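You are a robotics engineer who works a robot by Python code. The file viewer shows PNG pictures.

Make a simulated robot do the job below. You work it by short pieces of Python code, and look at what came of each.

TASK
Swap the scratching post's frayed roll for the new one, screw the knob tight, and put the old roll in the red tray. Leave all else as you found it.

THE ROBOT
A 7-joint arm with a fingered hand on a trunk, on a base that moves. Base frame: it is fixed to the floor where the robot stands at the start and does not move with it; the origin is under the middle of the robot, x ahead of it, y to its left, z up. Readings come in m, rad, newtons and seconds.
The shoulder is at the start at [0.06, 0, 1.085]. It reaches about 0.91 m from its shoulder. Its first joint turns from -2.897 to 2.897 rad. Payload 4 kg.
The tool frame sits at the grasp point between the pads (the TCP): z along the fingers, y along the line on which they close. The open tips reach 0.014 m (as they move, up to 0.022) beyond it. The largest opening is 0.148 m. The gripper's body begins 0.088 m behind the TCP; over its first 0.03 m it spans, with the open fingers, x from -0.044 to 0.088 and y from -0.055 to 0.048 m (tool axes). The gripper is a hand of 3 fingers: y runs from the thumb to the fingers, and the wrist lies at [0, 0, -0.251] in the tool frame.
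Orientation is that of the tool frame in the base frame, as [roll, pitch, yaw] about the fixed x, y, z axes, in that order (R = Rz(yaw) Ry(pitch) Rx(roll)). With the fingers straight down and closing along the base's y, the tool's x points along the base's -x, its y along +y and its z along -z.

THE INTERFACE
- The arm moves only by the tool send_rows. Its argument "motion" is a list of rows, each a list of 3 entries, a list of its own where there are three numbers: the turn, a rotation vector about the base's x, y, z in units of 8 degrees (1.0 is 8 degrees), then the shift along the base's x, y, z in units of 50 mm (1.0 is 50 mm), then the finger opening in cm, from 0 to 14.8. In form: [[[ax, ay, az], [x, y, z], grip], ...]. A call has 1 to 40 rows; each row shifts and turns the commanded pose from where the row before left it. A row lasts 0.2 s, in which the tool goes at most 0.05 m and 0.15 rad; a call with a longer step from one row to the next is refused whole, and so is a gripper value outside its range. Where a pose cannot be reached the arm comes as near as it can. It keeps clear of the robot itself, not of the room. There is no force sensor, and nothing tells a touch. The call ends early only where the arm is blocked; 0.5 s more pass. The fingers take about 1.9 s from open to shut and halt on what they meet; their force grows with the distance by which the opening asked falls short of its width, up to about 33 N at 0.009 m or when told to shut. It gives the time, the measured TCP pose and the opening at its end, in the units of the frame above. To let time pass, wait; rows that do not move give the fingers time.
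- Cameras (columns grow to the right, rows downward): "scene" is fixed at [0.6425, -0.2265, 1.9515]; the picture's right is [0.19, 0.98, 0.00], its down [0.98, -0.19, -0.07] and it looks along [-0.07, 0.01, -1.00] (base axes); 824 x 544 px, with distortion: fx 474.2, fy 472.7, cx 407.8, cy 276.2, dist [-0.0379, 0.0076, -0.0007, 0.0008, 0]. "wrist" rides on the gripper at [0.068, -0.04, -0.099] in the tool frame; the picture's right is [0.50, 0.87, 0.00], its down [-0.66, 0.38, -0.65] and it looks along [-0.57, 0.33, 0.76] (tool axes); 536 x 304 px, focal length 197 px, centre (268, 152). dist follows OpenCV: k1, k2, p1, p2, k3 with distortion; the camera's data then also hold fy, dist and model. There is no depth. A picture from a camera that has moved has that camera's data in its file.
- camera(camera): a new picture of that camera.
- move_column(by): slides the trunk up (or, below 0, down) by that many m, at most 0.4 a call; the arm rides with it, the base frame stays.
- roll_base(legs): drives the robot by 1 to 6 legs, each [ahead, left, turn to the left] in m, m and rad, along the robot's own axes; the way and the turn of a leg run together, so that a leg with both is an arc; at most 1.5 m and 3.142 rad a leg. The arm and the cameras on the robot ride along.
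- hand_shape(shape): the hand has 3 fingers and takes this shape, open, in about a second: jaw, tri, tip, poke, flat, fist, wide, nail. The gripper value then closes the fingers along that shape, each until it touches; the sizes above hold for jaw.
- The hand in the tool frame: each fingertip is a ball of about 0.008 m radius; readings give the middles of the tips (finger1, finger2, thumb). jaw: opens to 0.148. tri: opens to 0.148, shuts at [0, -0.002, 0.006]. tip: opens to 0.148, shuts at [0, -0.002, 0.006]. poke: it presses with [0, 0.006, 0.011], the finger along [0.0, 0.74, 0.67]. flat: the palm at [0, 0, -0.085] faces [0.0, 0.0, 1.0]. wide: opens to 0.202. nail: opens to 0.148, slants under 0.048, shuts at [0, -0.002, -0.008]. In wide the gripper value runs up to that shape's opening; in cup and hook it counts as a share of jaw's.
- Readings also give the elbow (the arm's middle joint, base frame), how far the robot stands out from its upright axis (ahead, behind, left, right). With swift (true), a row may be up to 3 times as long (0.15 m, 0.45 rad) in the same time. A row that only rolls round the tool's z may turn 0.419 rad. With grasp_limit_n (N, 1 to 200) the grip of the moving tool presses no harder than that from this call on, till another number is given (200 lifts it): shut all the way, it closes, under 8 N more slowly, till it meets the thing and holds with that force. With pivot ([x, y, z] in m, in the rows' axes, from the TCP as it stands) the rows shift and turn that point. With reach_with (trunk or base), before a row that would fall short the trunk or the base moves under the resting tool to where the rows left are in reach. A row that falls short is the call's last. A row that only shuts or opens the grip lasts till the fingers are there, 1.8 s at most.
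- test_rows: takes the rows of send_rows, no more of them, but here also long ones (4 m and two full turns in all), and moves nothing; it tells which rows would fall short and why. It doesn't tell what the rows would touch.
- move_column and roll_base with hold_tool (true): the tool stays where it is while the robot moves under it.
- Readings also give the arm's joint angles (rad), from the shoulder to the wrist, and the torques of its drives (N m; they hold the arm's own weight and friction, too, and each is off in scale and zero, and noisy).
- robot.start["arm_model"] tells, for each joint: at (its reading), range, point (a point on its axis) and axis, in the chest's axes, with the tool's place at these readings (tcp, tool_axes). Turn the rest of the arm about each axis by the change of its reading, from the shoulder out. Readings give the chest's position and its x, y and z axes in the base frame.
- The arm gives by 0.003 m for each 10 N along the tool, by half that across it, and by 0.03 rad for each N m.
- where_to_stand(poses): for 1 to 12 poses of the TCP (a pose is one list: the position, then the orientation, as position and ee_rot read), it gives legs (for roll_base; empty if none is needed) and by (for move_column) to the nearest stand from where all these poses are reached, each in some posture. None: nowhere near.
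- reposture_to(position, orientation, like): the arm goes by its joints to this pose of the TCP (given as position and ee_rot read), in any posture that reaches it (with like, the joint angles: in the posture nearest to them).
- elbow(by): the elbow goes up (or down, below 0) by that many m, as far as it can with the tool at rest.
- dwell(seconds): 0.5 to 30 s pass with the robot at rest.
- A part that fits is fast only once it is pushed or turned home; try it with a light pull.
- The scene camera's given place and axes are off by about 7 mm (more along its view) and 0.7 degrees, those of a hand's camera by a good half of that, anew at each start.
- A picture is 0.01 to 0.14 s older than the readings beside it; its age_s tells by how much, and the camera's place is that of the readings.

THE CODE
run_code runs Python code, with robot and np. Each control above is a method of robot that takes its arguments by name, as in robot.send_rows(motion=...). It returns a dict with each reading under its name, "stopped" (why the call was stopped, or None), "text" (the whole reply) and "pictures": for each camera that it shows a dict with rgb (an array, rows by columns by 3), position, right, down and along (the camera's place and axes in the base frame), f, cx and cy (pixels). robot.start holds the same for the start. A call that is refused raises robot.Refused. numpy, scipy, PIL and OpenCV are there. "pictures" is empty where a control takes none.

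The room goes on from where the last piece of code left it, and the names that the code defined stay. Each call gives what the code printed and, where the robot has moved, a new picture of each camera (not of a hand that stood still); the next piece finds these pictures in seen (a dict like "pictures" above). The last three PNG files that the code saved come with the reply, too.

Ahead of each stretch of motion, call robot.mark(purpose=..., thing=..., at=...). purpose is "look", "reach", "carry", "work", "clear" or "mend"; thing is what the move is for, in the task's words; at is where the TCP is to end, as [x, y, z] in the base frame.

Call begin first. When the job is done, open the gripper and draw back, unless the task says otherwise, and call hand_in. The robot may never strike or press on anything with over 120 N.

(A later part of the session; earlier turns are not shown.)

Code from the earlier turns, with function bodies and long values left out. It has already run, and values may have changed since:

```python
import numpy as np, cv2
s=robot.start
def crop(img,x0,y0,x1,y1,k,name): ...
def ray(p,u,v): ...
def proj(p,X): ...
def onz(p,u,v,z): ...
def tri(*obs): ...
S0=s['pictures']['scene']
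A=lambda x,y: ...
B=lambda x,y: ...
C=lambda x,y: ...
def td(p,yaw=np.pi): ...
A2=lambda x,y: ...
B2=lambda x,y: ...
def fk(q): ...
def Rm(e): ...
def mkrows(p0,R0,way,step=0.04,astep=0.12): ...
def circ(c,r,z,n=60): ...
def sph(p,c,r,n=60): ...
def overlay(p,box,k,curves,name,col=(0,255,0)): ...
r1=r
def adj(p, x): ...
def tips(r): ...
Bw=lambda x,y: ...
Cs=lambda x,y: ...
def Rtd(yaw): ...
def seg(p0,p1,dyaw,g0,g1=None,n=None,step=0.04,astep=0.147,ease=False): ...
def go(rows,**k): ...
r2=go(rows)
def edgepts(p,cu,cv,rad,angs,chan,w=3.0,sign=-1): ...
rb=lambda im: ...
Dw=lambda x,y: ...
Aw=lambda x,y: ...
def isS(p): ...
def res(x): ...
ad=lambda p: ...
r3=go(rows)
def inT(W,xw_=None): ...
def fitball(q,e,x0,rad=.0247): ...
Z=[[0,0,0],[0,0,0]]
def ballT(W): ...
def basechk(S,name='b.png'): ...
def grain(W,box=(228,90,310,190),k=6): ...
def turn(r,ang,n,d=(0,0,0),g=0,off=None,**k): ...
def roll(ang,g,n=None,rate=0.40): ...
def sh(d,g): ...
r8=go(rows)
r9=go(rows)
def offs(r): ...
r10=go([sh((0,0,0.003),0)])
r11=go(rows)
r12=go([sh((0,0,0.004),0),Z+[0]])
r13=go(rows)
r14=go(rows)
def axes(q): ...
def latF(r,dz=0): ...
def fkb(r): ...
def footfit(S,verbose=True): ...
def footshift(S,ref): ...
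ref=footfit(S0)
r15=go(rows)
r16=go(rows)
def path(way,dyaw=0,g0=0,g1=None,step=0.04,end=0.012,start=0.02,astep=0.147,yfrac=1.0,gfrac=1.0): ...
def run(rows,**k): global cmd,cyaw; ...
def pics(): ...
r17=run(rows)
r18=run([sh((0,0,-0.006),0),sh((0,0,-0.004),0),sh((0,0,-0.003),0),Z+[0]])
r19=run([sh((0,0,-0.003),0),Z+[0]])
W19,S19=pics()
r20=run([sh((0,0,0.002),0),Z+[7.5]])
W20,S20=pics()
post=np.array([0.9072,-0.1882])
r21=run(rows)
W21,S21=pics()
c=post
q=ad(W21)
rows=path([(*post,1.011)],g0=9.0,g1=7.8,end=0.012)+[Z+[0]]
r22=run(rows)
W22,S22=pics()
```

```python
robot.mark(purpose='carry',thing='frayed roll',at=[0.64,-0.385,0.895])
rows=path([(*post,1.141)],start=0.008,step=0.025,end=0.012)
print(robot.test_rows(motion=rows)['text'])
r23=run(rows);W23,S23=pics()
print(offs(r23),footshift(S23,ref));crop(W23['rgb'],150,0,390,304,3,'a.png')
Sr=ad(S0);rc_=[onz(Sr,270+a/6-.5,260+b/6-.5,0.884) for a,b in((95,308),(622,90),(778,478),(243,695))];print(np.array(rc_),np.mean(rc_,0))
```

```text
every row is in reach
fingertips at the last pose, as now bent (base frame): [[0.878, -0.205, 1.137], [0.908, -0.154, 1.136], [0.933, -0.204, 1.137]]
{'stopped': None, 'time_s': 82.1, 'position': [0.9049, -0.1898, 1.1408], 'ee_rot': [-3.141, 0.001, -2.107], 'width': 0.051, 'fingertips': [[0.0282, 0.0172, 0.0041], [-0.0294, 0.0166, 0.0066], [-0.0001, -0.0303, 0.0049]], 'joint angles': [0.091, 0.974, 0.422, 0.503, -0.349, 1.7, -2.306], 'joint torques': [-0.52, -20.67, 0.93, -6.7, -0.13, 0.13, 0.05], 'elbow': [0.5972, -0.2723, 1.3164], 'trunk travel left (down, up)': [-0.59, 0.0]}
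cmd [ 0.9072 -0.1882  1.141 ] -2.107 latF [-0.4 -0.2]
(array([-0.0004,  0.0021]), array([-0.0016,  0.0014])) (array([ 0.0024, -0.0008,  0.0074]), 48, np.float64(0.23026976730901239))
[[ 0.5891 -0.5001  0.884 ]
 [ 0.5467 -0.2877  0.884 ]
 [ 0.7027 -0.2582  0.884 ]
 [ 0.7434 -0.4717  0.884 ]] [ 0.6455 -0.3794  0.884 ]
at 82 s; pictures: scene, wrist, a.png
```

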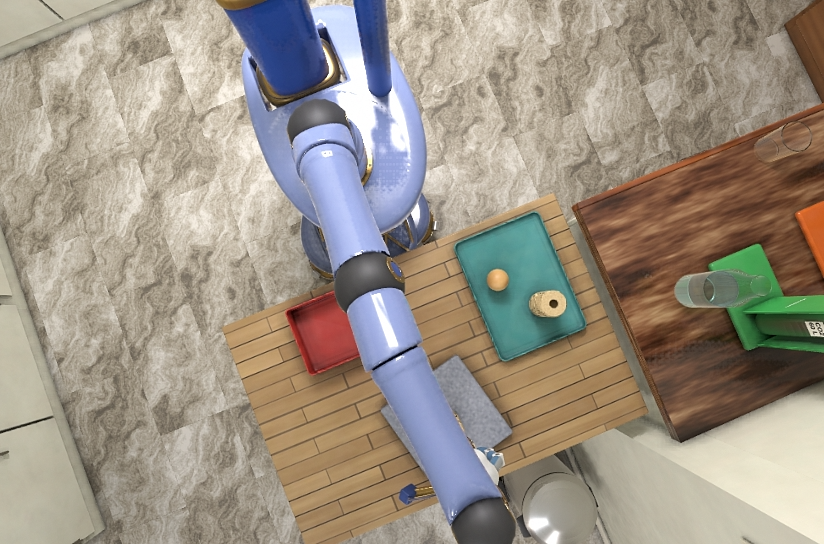

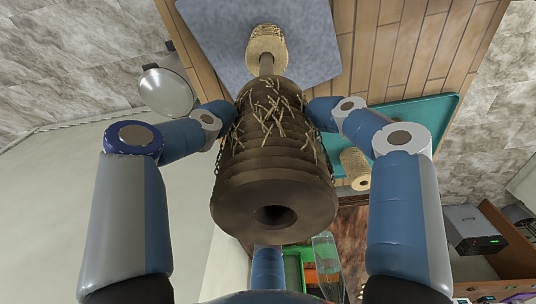

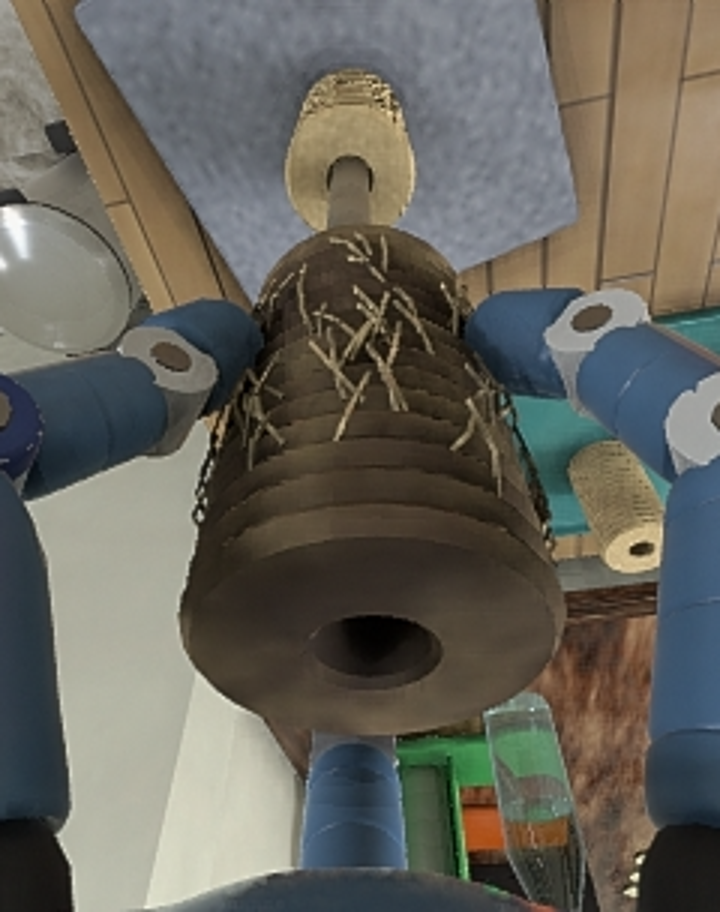

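```python
q=inT(W22)
for nm,cc in (('a',(-0.0004,0.0021)),):
    overlay(q,(190,30,350,270),5,[circ(cc,.028,-.044),circ(cc,.0105,-.044),circ(cc,.004,-.060),circ(cc,.028,.056),circ(cc,.028,.156)],'a.png')
q=inT(W23);cc=(-0.0004,0.0021)
overlay(q,(230,15,310,100),11,[circ(cc,.028,.056),circ(cc,.028,.186),circ(cc,.0075,.186),circ(cc,.0075,.14),circ(cc,.028,.286)],'b.png')
rows=path([(0.885,-0.203,1.146),(0.76,-0.30,1.10),(0.66,-0.37,0.99),(0.645,-0.38,0.899)],end=0.008,start=0.012)
print(len(rows),robot.test_rows(motion=rows)['text'])
```

```text
15 every row is in reach
fingertips at the last pose, as now bent (base frame): [[0.615, -0.397, 0.895], [0.646, -0.346, 0.894], [0.671, -0.396, 0.895]]
at 82 s; pictures: scene, wrist, a.png, b.png
```

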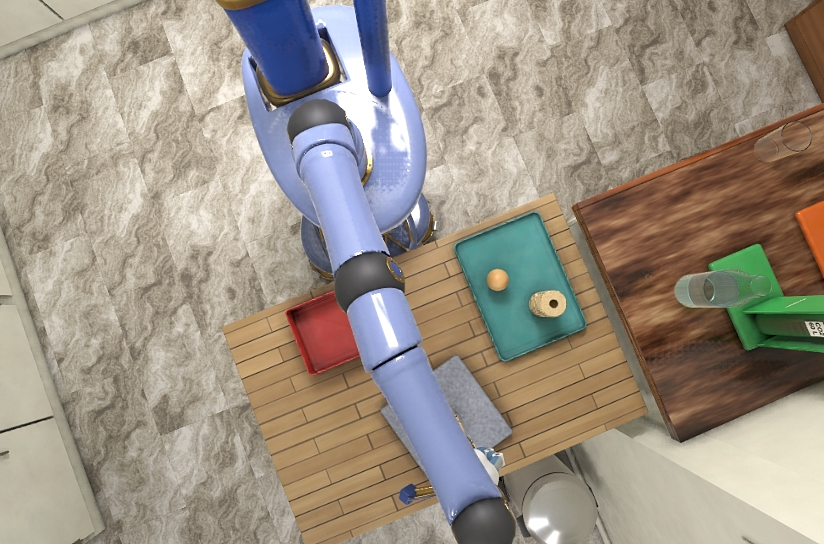

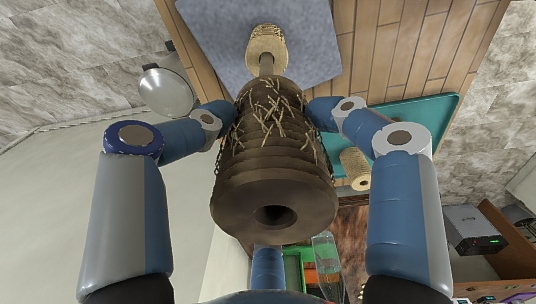

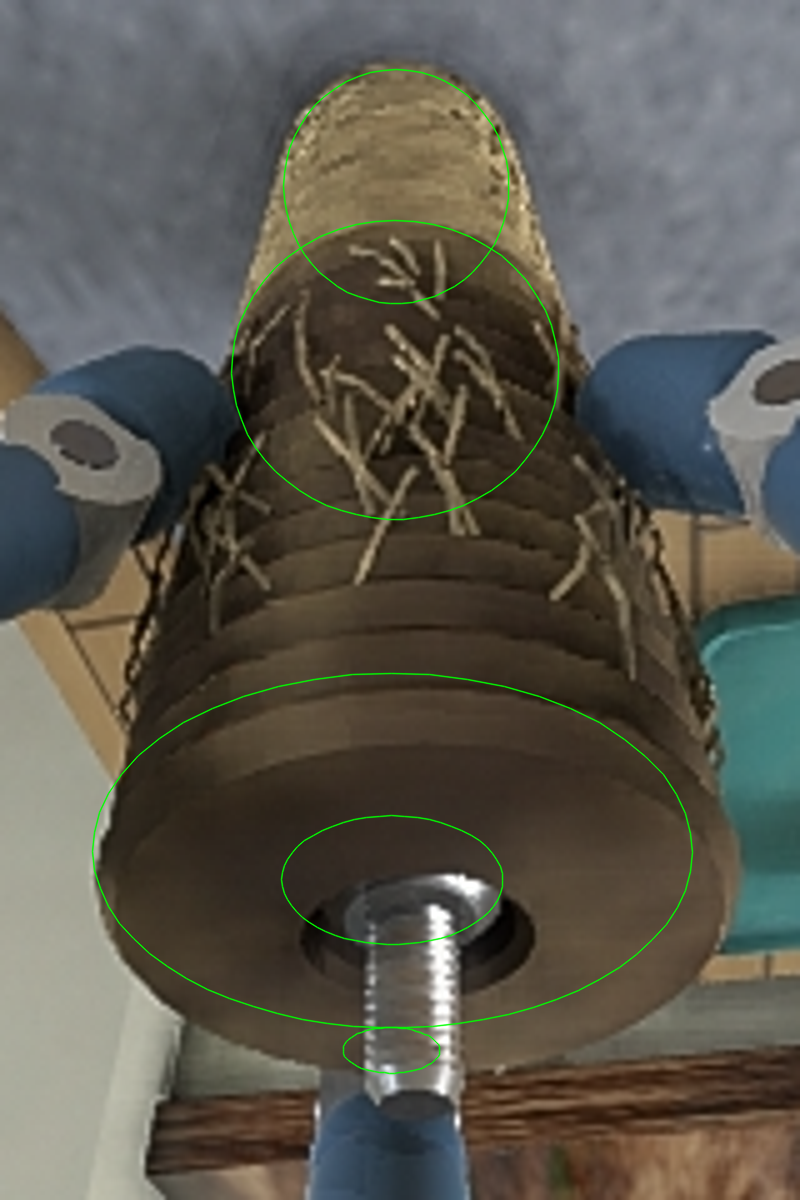

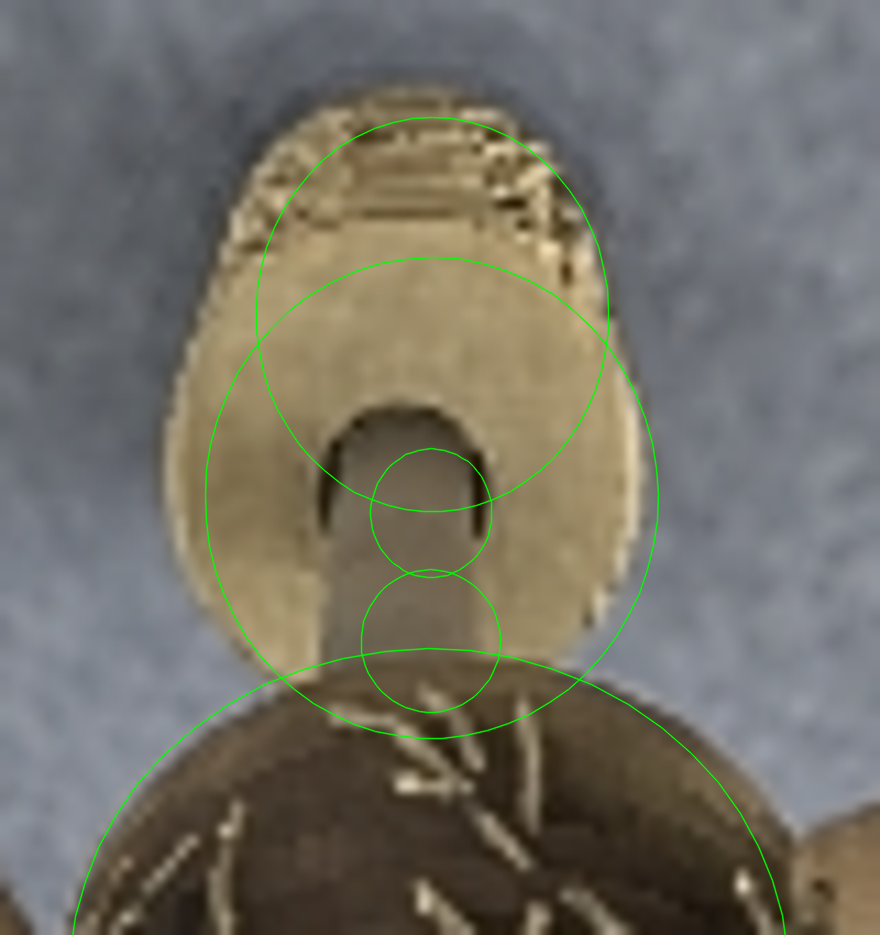

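```python
rows=path([(0.885,-0.203,1.146),(0.76,-0.30,1.10),(0.66,-0.37,0.99),(0.645,-0.38,0.892)],end=0.005,start=0.012)
r24=run(rows);W24,S24=pics()
print(offs(r24),footshift(S24,ref));crop(W24['rgb'],150,0,390,304,3,'a.png');crop(S24['rgb'],420,395,490,475,12,'b.png')
```

```text
{'stopped': None, 'time_s': 85.6, 'position': [0.6447, -0.3803, 0.8947], 'ee_rot': [-3.141, 0.001, -2.107], 'width': 0.051, 'fingertips': [[0.0282, 0.0172, 0.0041], [-0.0298, 0.0165, 0.0044], [-0.0001, -0.0303, 0.0049]], 'joint angles': [0.625, 0.522, 0.276, 2.262, -0.358, 0.396, -2.466], 'joint torques': [-0.61, -13.15, 0.53, -3.09, -0.09, -0.07, 0.05], 'elbow': [0.4858, -0.3891, 1.4297], 'trunk travel left (down, up)': [-0.59, 0.0]}
cmd [ 0.645 -0.38   0.892] -2.107 latF [0.3 0.5]
(array([-0.0006,  0.0022]), array([-0.0016,  0.0016])) (array([ 0.0024, -0.0012,  0.0047]), 86, np.float64(0.28608272915127647))
at 86 s; pictures: scene, wrist, a.png, b.png
```

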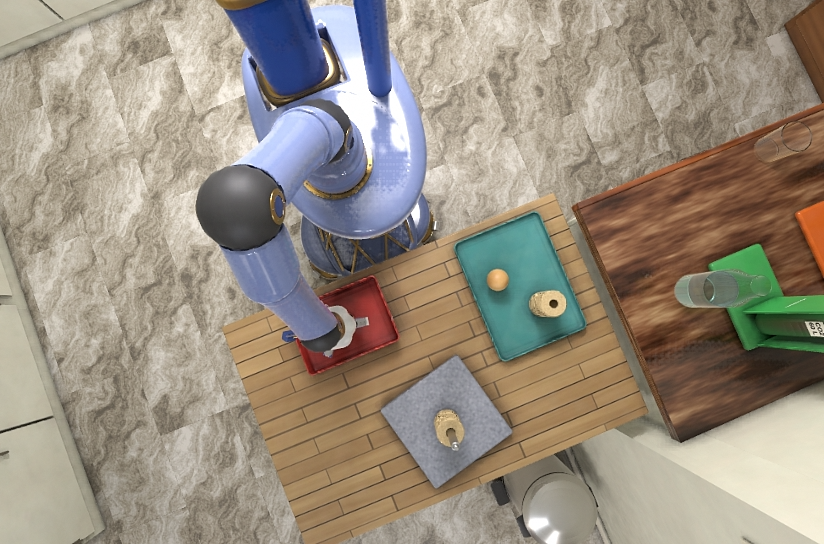

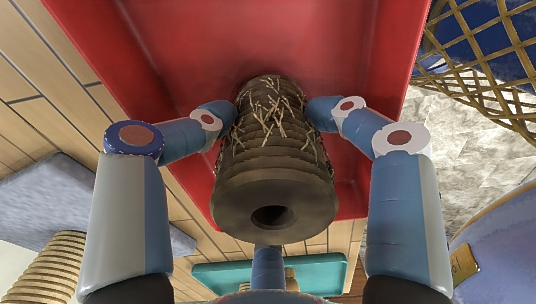

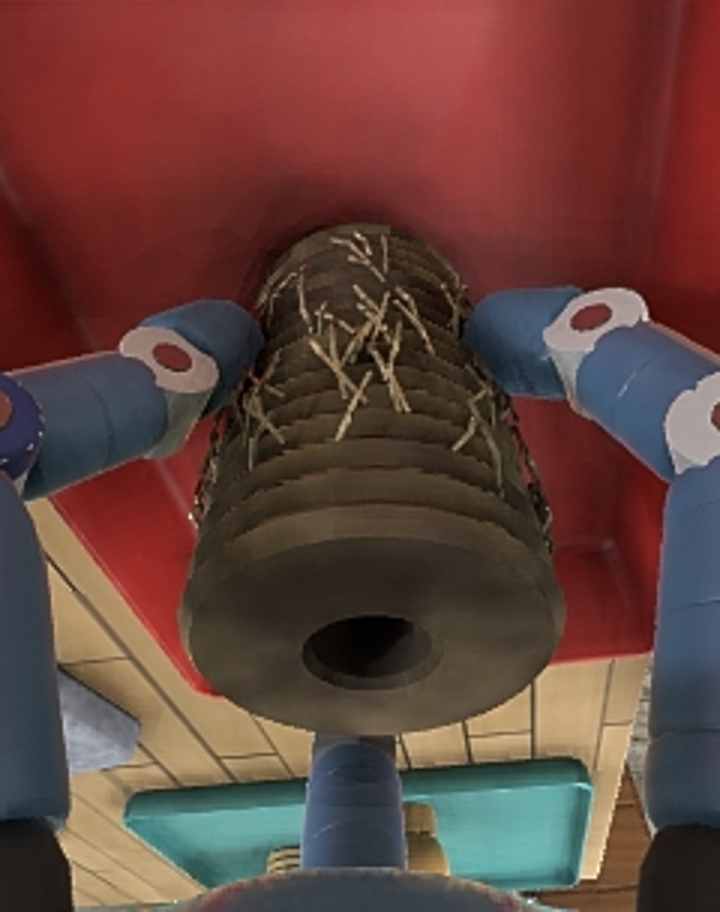

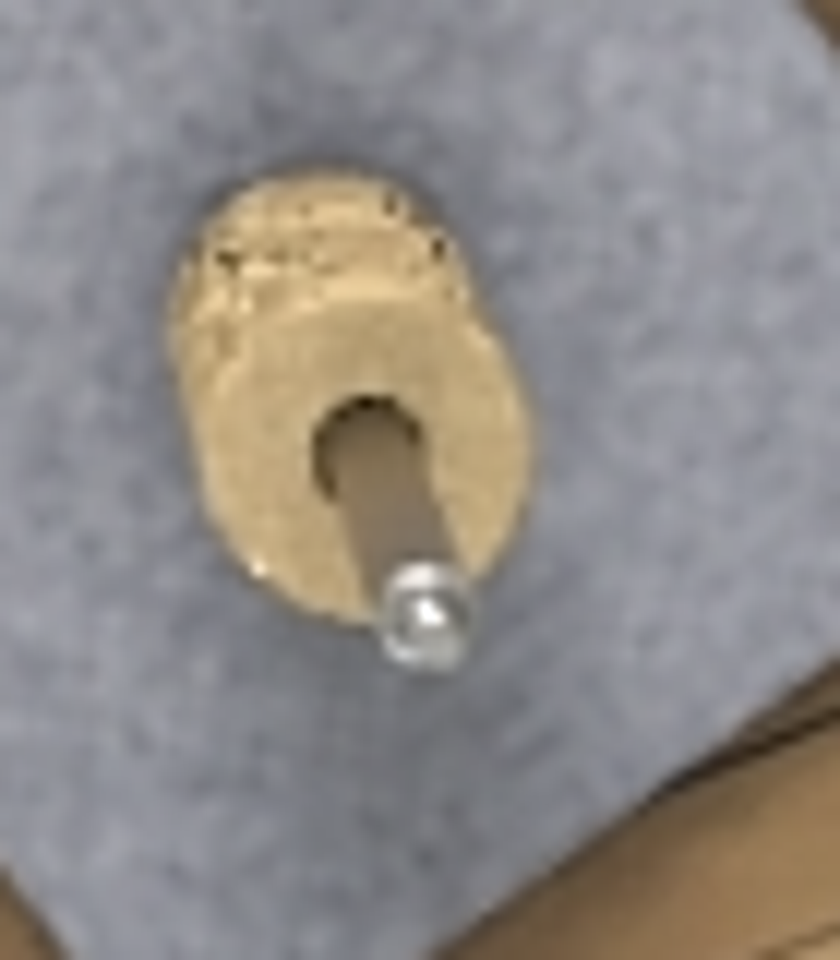

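```python
def Greg(r):
    p,P_,ax,R=axes(np.array(r['joint angles']))
    z=np.array([0,0,1.]);pts_=[(P_[3],3),(P_[5],5),(p,7)]
    G=np.zeros((7,3))
    for k,(pt,nj) in enumerate(pts_):
        for i in range(nj): G[i,k]=np.cross(ax[i],pt-P_[i])@z
    return G
free=[s,r1,r2,r3,r8,r15,r16,r17,r20,r21,r22,r23]
gm={}
for j in (1,2,3):
    A_=np.array([np.r_[Greg(r_)[j,:2],1] for r_ in free]);b_=np.array([r_['joint torques'][j] for r_ in free])
    gm[j]=np.linalg.solve(A_.T@A_+np.diag([1e-4,1e-4,1]),A_.T@b_);print(j,gm[j],np.std(A_@gm[j]-b_))
def Fz(r):
    G=Greg(r);Rc=np.array(r['chest axes']).T
    p,P_,ax,_=axes(np.array(r['joint angles']));J=np.array([np.cross(ax[i],p-P_[i]) for i in range(7)])@Rc.T
    tau=np.array(r['joint torques'],float)
    for j in(1,2,3): tau[j]-=np.r_[G[j,:2],1]@gm[j]
    w=1/np.array([.5,.6,.4,.35,.12,.1])
    return np.linalg.lstsq(J[:6]*w[:,None],tau[:6]*w,rcond=None)[0].round(1)
for r_ in (r9,r10,r11,r12,r13,r14,r17,r18,r19,r20,r23,r24):print(Fz(r_))
print(W24['position'])
```

```text
1 [29.4341 19.3844 -0.1941] 0.36184517257513277
2 [-0.1024 24.3348 -0.3407] 0.12663108774085158
3 [ 0.     21.037  -0.1278] 0.24825216508696074
[3.2 0.6 4.9]
[ 3.9 -0.5 10.9]
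[2.6 0.9 4.8]
[ 1.1 -1.3 12.2]
[ 4.5 -0.8  9.5]
[-6.   2.5 -0.5]
[-0.1  0.2  0.6]
[ 0.1  0.1 -0.3]
[-0.6  0.3 -4.6]
[-0.1 -0.   0.2]
[-0.4 -0.3  0.4]
[0.1 0.  0.3]
[ 0.6451 -0.4592  0.9924]
at 86 s; pictures: none, as the robot has not moved
```

```python
r25=run([sh((0,0,-0.004),0),Z+[0]]);print(Fz(r25))
if Fz(r25)[2]>-2.5:
    r25=run([sh((0,0,-0.003),0),Z+[0]]);print(Fz(r25))
```

```text
{'stopped': None, 'time_s': 86.0, 'position': [0.644, -0.3816, 0.8916], 'ee_rot': [3.14, 0.001, -2.107], 'width': 0.051, 'fingertips': [[0.0282, 0.0172, 0.0041], [-0.0298, 0.0165, 0.0044], [-0.0001, -0.0303, 0.0049]], 'joint angles': [0.625, 0.529, 0.272, 2.26, -0.361, 0.393, -2.466], 'joint torques': [0.62, -10.78, -0.02, -2.97, -0.13, 0.27, 0.0], 'elbow': [0.4897, -0.3906, 1.4311], 'trunk travel left (down, up)': [-0.59, 0.0]}
cmd [ 0.645 -0.38   0.888] -2.107 latF [-0.9 -1.6]
[-0.6 -1.5 -3.8]
at 86 s; pictures: scene, wrist
```

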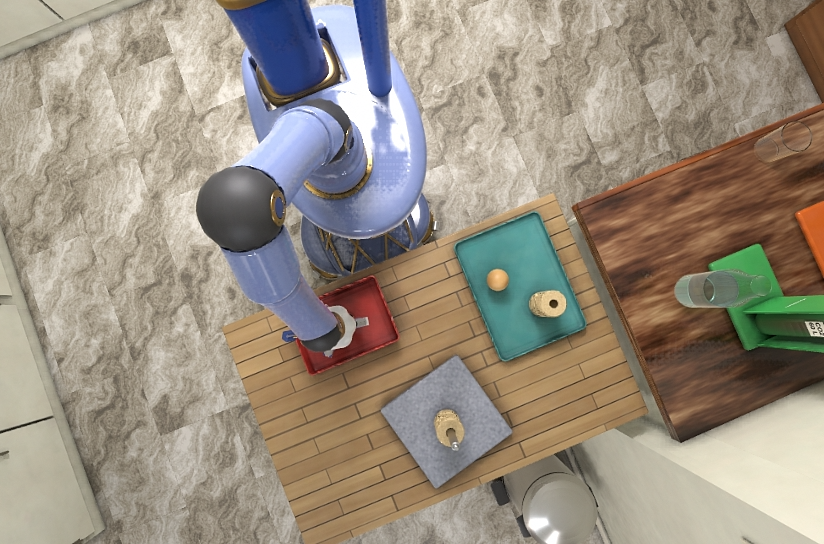

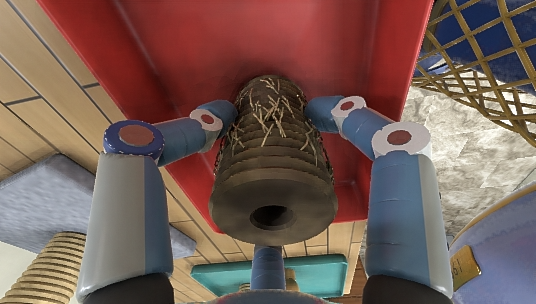

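```python
robot.mark(purpose='clear',thing='frayed roll',at=[0.645,-0.38,0.975])
r26=run([Z+[8.4]]+path([(0.645,-0.38,0.965)],g0=8.4,start=0.015,end=0.03))
nr=np.array([0.688,0.0855])
robot.mark(purpose='reach',thing='new roll',at=[*nr,0.889])
rows=path([(0.648,-0.34,0.992),(0.668,-0.13,1.005),(*nr,0.9885)],g0=8.4,g1=9.0,step=0.048,end=0.018)
r27=run(rows);W27,S27=pics()
crop(W27['rgb'],205,20,335,160,7,'a.png');crop(S27['rgb'],270,260,420,390,6,'b.png')
```

```text
{'stopped': None, 'time_s': 88.3, 'position': [0.6446, -0.3779, 0.9649], 'ee_rot': [-3.139, 0.001, -2.107], 'width': 0.0836, 'fingertips': [[0.0436, 0.0252, 0.0054], [-0.0431, 0.025, 0.0059], [0.0006, -0.0501, 0.0063]], 'joint angles': [0.744, 0.326, 0.41, 2.253, -0.23, 0.597, -2.576], 'joint torques': [0.03, -10.49, 0.69, -4.83, 0.09, 0.09, 0.0], 'elbow': [0.4298, -0.3762, 1.4642], 'trunk travel left (down, up)': [-0.59, 0.0]}
cmd [ 0.645 -0.38   0.965] -2.107 latF [-0.4  0.4]
{'stopped': None, 'time_s': 91.2, 'position': [0.6898, 0.0871, 0.9896], 'ee_rot': [-3.141, -0.001, -2.107], 'width': 0.0891, 'fingertips': [[0.046, 0.027, 0.0046], [-0.0457, 0.0258, 0.0067], [-0.0001, -0.0531, 0.0058]], 'joint angles': [-0.318, 0.822, 0.499, 1.335, -0.408, 1.087, -1.543], 'joint torques': [-0.21, -18.48, 2.71, -5.94, 0.07, 0.01, -0.01], 'elbow': [0.5285, -0.1693, 1.3596], 'trunk travel left (down, up)': [-0.59, 0.0]}
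cmd [0.688  0.0855 0.9885] -2.107 latF [-0.3  0.1]
at 91 s; pictures: scene, wrist, a.png, b.png
```

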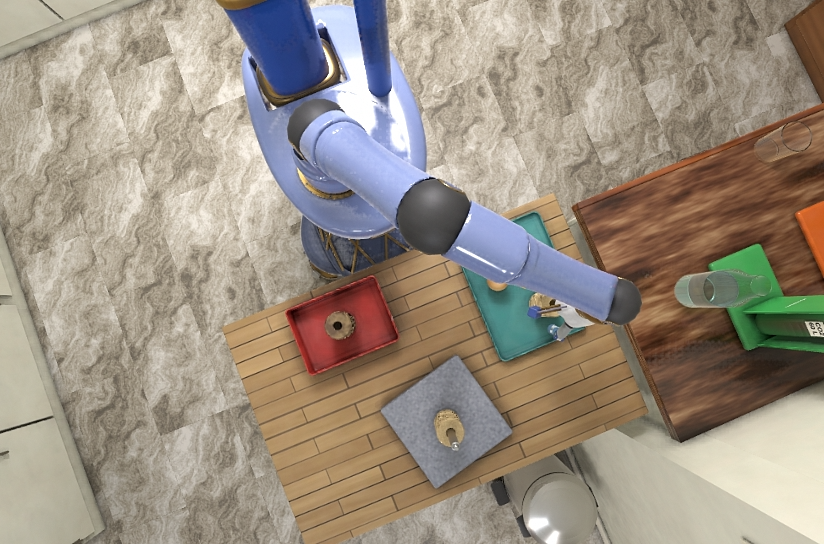

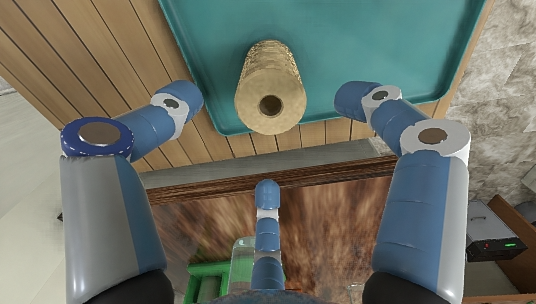

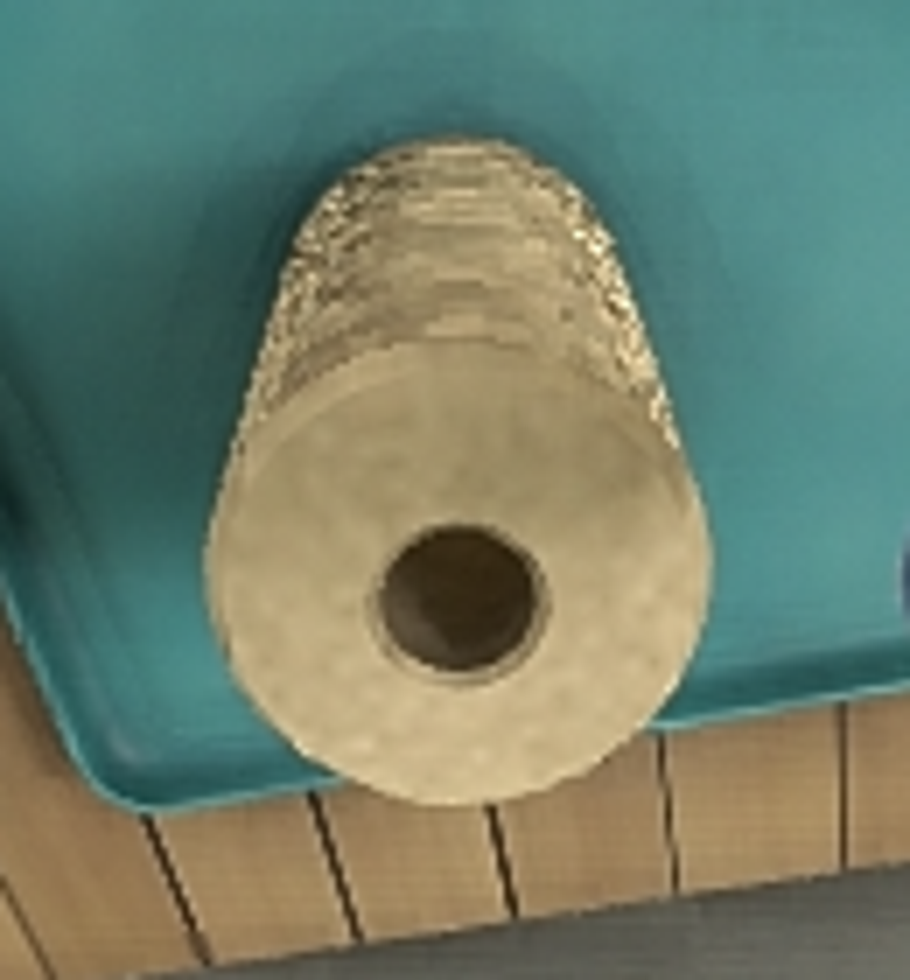

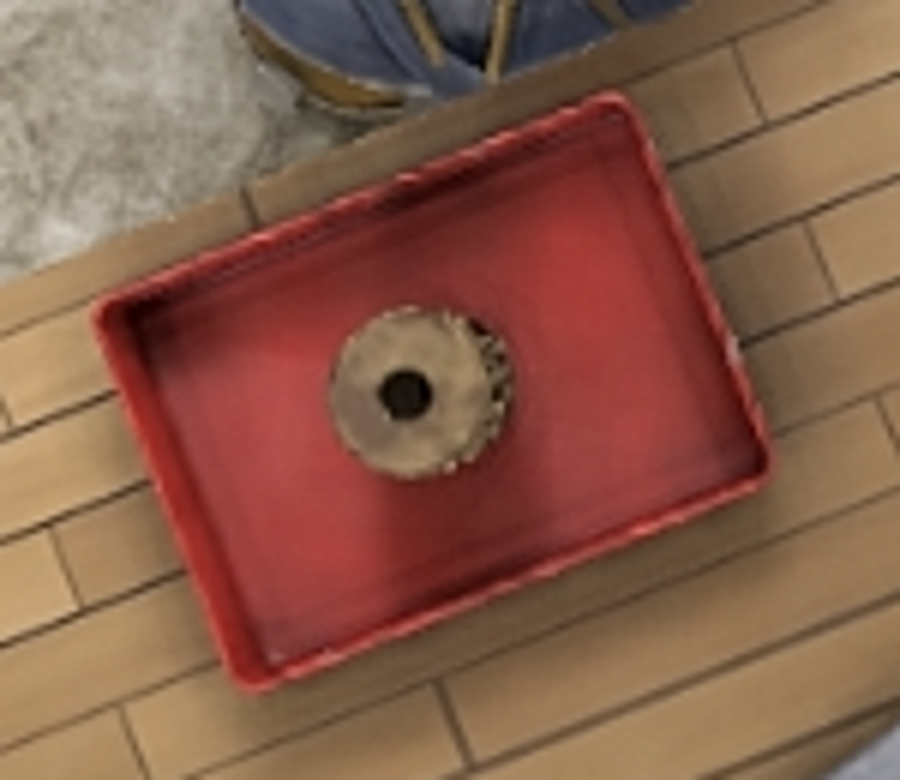

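```python
rows=path([(0.6854,0.0835,0.96),(0.6854,0.0835,0.890)],g0=9.0,g1=7.6,end=0.012)
r28=run(rows);W28,S28=pics()
im=np.hstack([W22['rgb'][20:270,190:350],W28['rgb'][20:270,190:350]])
crop(im,0,0,320,250,4,'a.png')
```

```text
{'stopped': None, 'time_s': 92.6, 'position': [0.6862, 0.0816, 0.8902], 'ee_rot': [-3.141, 0.001, -2.107], 'width': 0.0757, 'fingertips': [[0.0403, 0.0229, 0.0059], [-0.0401, 0.0232, 0.0063], [0.0006, -0.0459, 0.0061]], 'joint angles': [-0.342, 0.962, 0.443, 1.398, -0.469, 0.888, -1.496], 'joint torques': [-0.3, -19.43, 2.37, -5.07, -0.05, -0.02, 0.07], 'elbow': [0.5494, -0.1494, 1.3208], 'trunk travel left (down, up)': [-0.59, 0.0]}
cmd [0.6854 0.0835 0.89  ] -2.107 latF [0.  0.1]
at 93 s; pictures: scene, wrist, a.png
```

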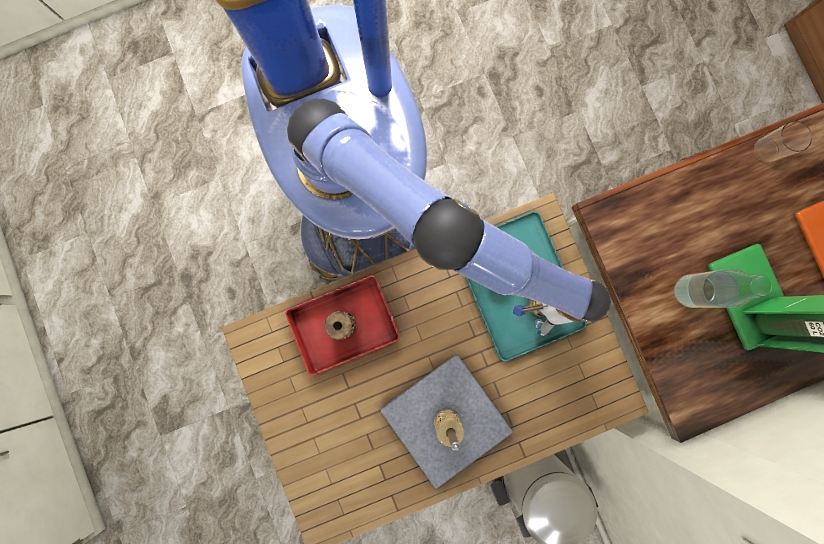

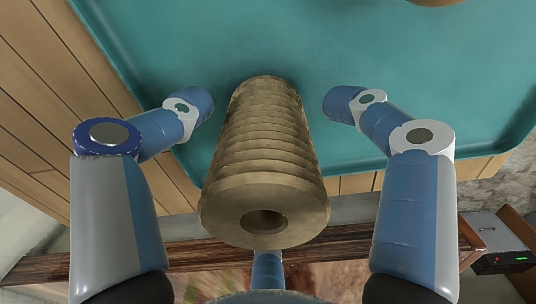

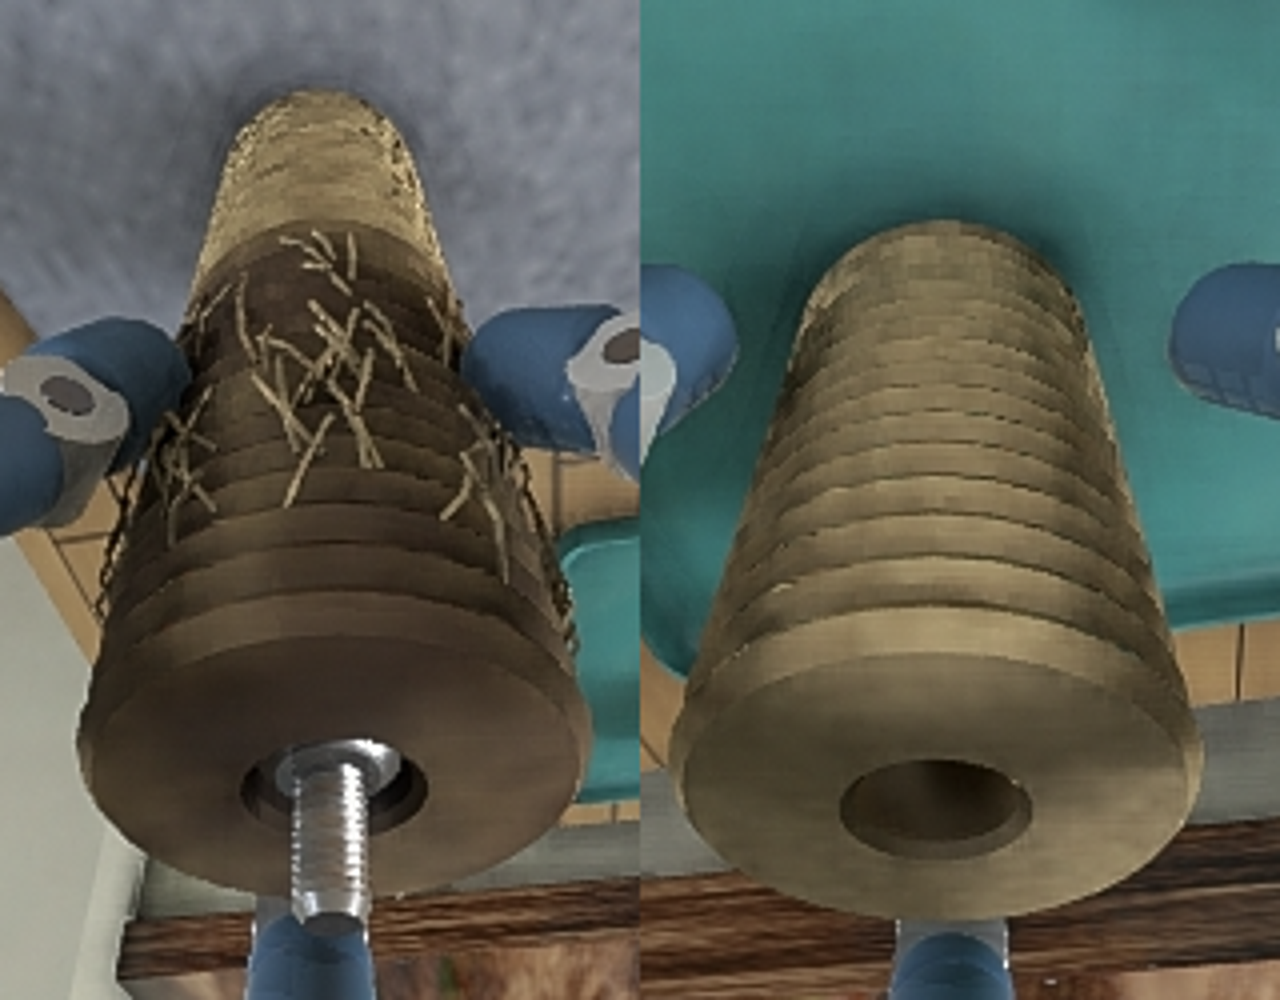

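```python
r29=run([sh((0.002,0,0.001),7.0),Z+[0]]);W29,S29=pics()
im=np.hstack([W22['rgb'][20:270,190:350],W29['rgb'][20:270,190:350]])
crop(im,0,0,320,250,4,'a.png');print(offs(r29),Fz(r29))
```

```text
{'stopped': None, 'time_s': 95.0, 'position': [0.6884, 0.0848, 0.8924], 'ee_rot': [-3.141, 0.001, -2.107], 'width': 0.051, 'fingertips': [[0.0272, 0.0161, 0.0043], [-0.028, 0.018, 0.0045], [0.0002, -0.0321, 0.0046]], 'joint angles': [-0.34, 0.963, 0.443, 1.391, -0.469, 0.892, -1.501], 'joint torques': [-0.66, -20.1, 2.87, -5.46, 0.05, 0.13, 0.09], 'elbow': [0.5524, -0.1527, 1.3205], 'trunk travel left (down, up)': [-0.59, 0.0]}
cmd [0.6874 0.0835 0.891 ] -2.107 latF [-0.8 -0.1]
(array([-0.0009,  0.0002]), array([0.0003, 0.0009])) [-0.7 -0.2  1.8]
at 95 s; pictures: scene, wrist, a.png
```

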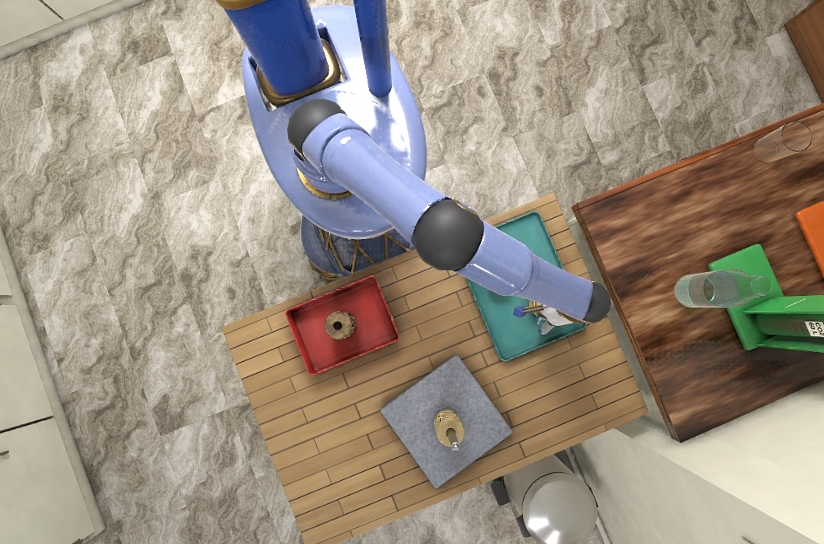

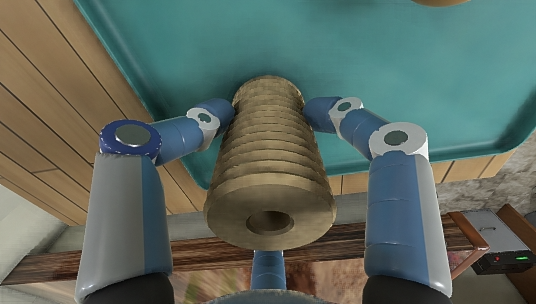

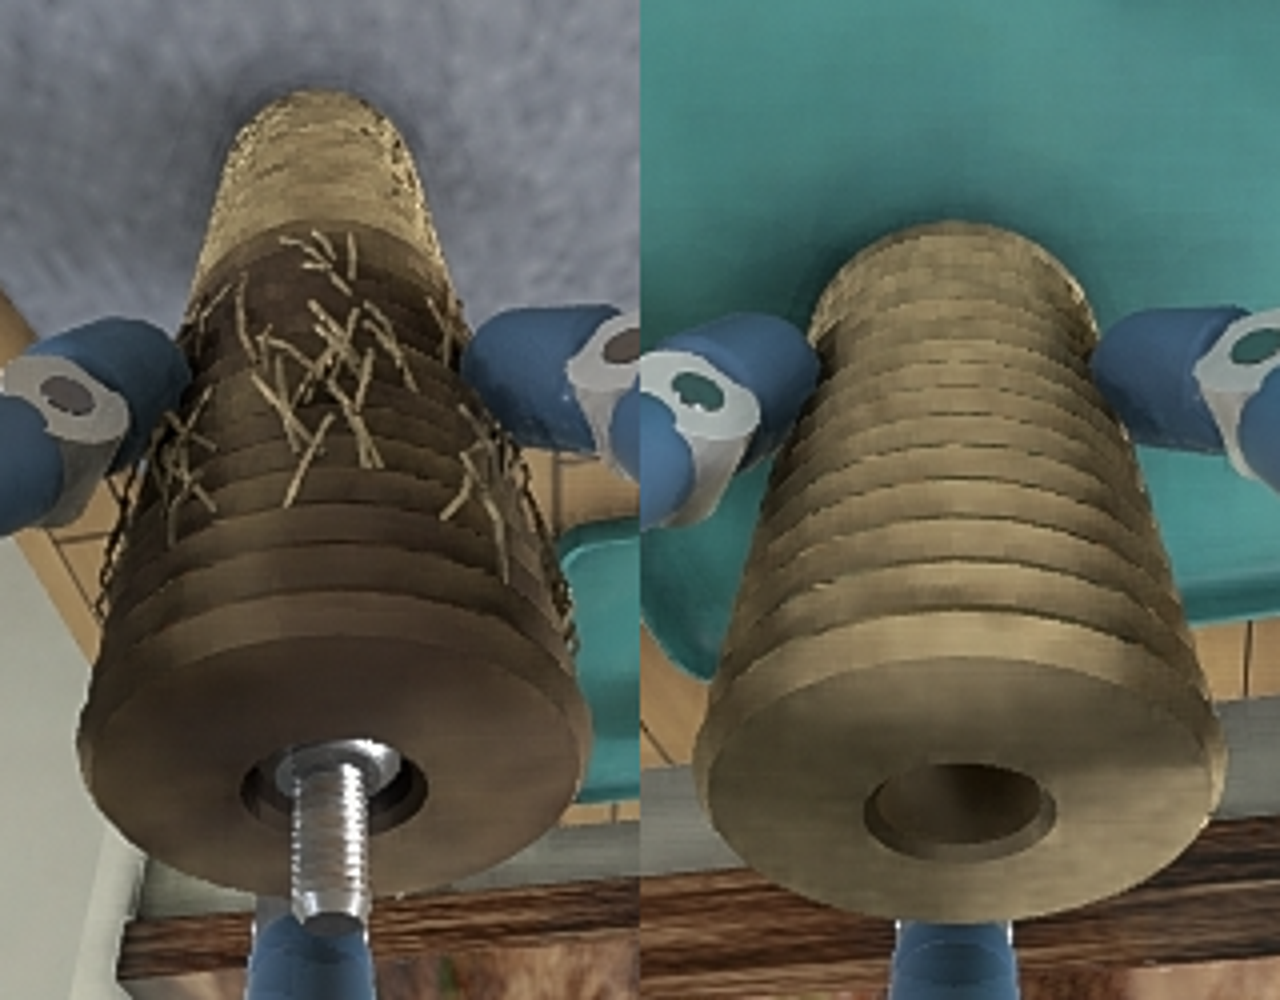

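```python
robot.mark(purpose='carry',thing='new roll',at=[0.9055,-0.188,1.01])
rows=path([(0.689,0.082,0.93),(0.75,0.005,1.07),(0.85,-0.118,1.143),(0.9056,-0.1877,1.137)],end=0.008,start=0.015)
print(len(rows),robot.test_rows(motion=rows)['text'])
r30=run(rows);W30,S30=pics()
im=np.hstack([W23['rgb'][10:130,220:320],W30['rgb'][10:130,220:320]])
crop(im,0,0,200,120,7,'a.png')
im=np.hstack([W29['rgb'][20:270,190:350],W30['rgb'][20:270,190:350]])
crop(im,0,0,320,250,4,'b.png');print(offs(r30),Fz(r30),W23['position'],W30['position'],W22['position'],W21['position'],footshift(S30,ref))
```

```text
15 every row is in reach
fingertips at the last pose, as now bent (base frame): [[0.878, -0.205, 1.133], [0.905, -0.155, 1.133], [0.933, -0.205, 1.133]]
{'stopped': None, 'time_s': 98.5, 'position': [0.9056, -0.1894, 1.1383], 'ee_rot': [3.14, 0.001, -2.107], 'width': 0.051, 'fingertips': [[0.0285, 0.017, 0.0051], [-0.028, 0.0167, 0.0057], [0.0002, -0.0321, 0.0046]], 'joint angles': [0.108, 0.976, 0.471, 0.518, -0.387, 1.691, -2.293], 'joint torques': [-0.72, -21.24, 1.06, -6.21, -0.15, -0.06, 0.06], 'elbow': [0.5984, -0.2743, 1.3183], 'trunk travel left (down, up)': [-0.59, 0.0]}
cmd [ 0.9056 -0.1877  1.137 ] -2.107 latF [0.3 0.1]
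(array([0.0003, 0.0005]), array([-0.0006, -0.    ])) [ 0.3 -0.1  0.3] [ 0.9048 -0.2682  1.2398] [ 0.904  -0.2697  1.2373] [ 0.9092 -0.2685  1.1114] [ 0.9083 -0.269   1.2091] (array([ 0.0021, -0.0008,  0.0035]), 44, np.float64(0.1943869845027075))
at 98 s; pictures: scene, wrist, a.png, b.png
```

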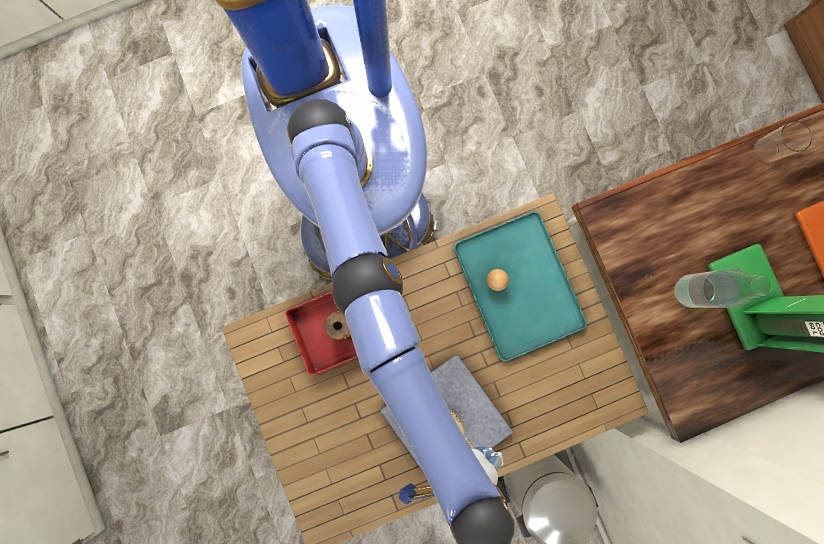

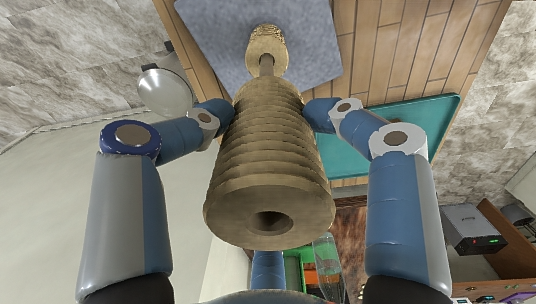

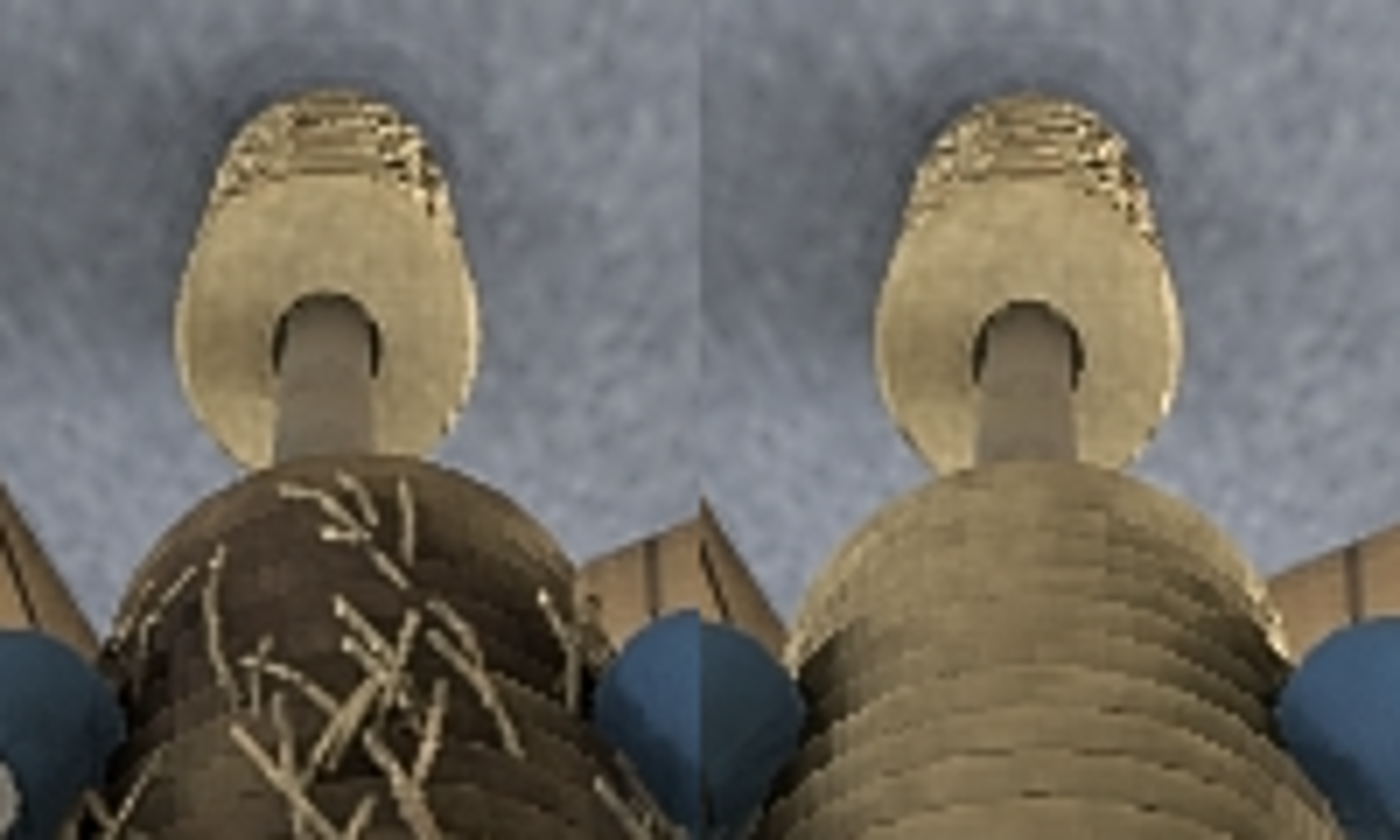

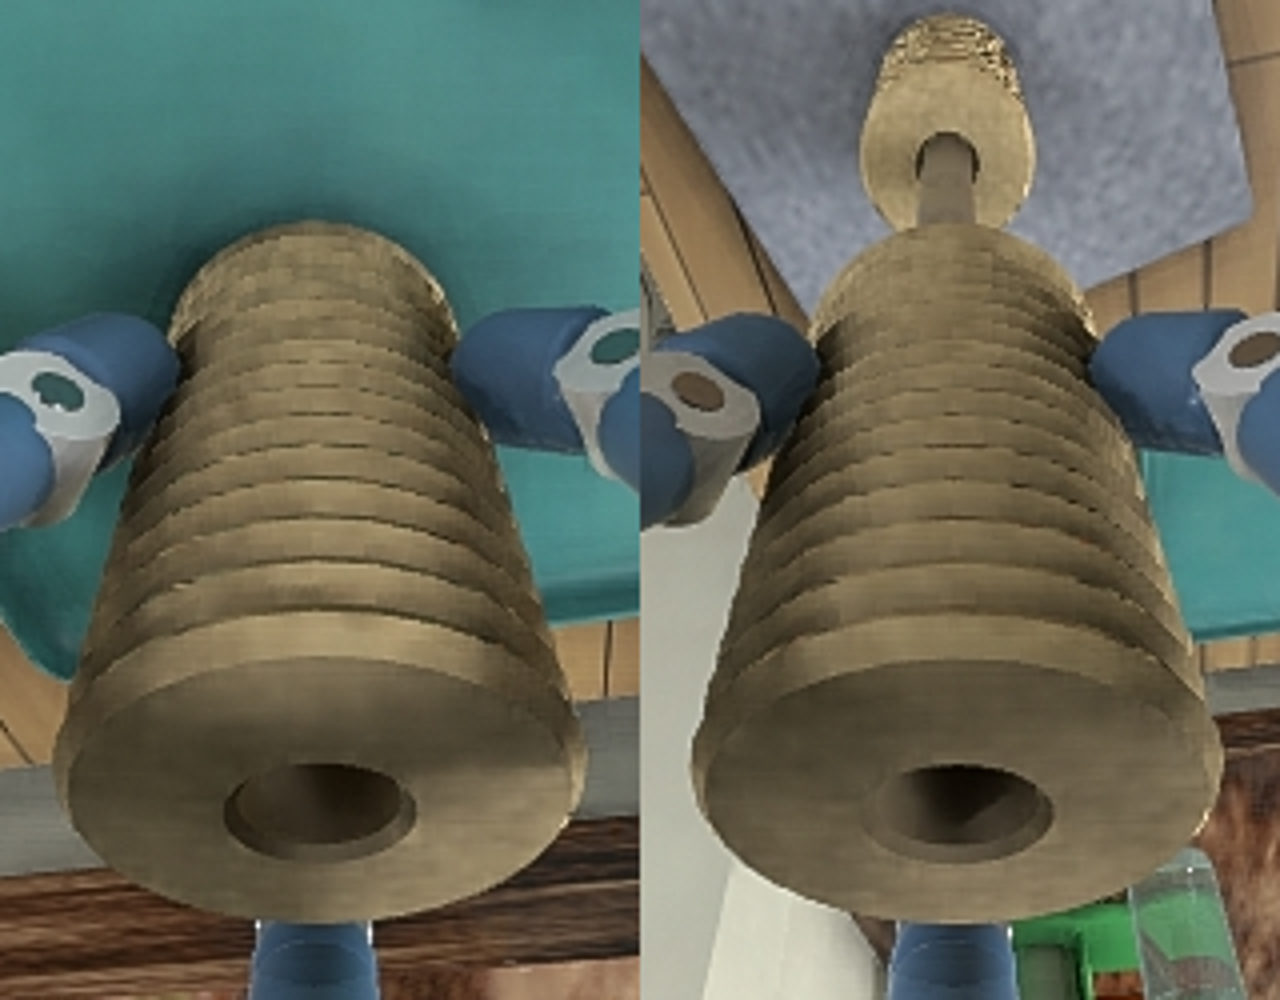

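```python
rows=[sh((0.001,0.0011,-0.005),0)]+[sh((0,0,-0.007),0)]*5
r31=run(rows);W31,S31=pics()
im=np.hstack([W30['rgb'][10:270,190:350],W31['rgb'][10:270,190:350]])
crop(im,0,0,320,260,4,'b.png');print(offs(r31),Fz(r31),W31['position'],footshift(S31,ref))
```

```text
{'stopped': None, 'time_s': 100.1, 'position': [0.907, -0.1892, 1.0997], 'ee_rot': [-3.141, 0.001, -2.107], 'width': 0.051, 'fingertips': [[0.0285, 0.017, 0.0051], [-0.028, 0.0167, 0.0057], [0.0002, -0.0321, 0.0046]], 'joint angles': [0.143, 0.956, 0.471, 0.693, -0.38, 1.55, -2.262], 'joint torques': [-0.49, -20.66, 1.64, -6.97, -0.06, 0.06, -0.02], 'elbow': [0.5991, -0.2868, 1.3249], 'trunk travel left (down, up)': [-0.59, 0.0]}
cmd [ 0.9066 -0.1866  1.097 ] -2.107 latF [-0.2  0.1]
(array([0.0003, 0.0005]), array([-0.0006, -0.    ])) [-0.1 -0.1  0.8] [ 0.9065 -0.2679  1.1971] (array([ 0.0023, -0.0008,  0.0067]), 38, np.float64(0.15714391972100616))
at 100 s; pictures: scene, wrist, b.png
```

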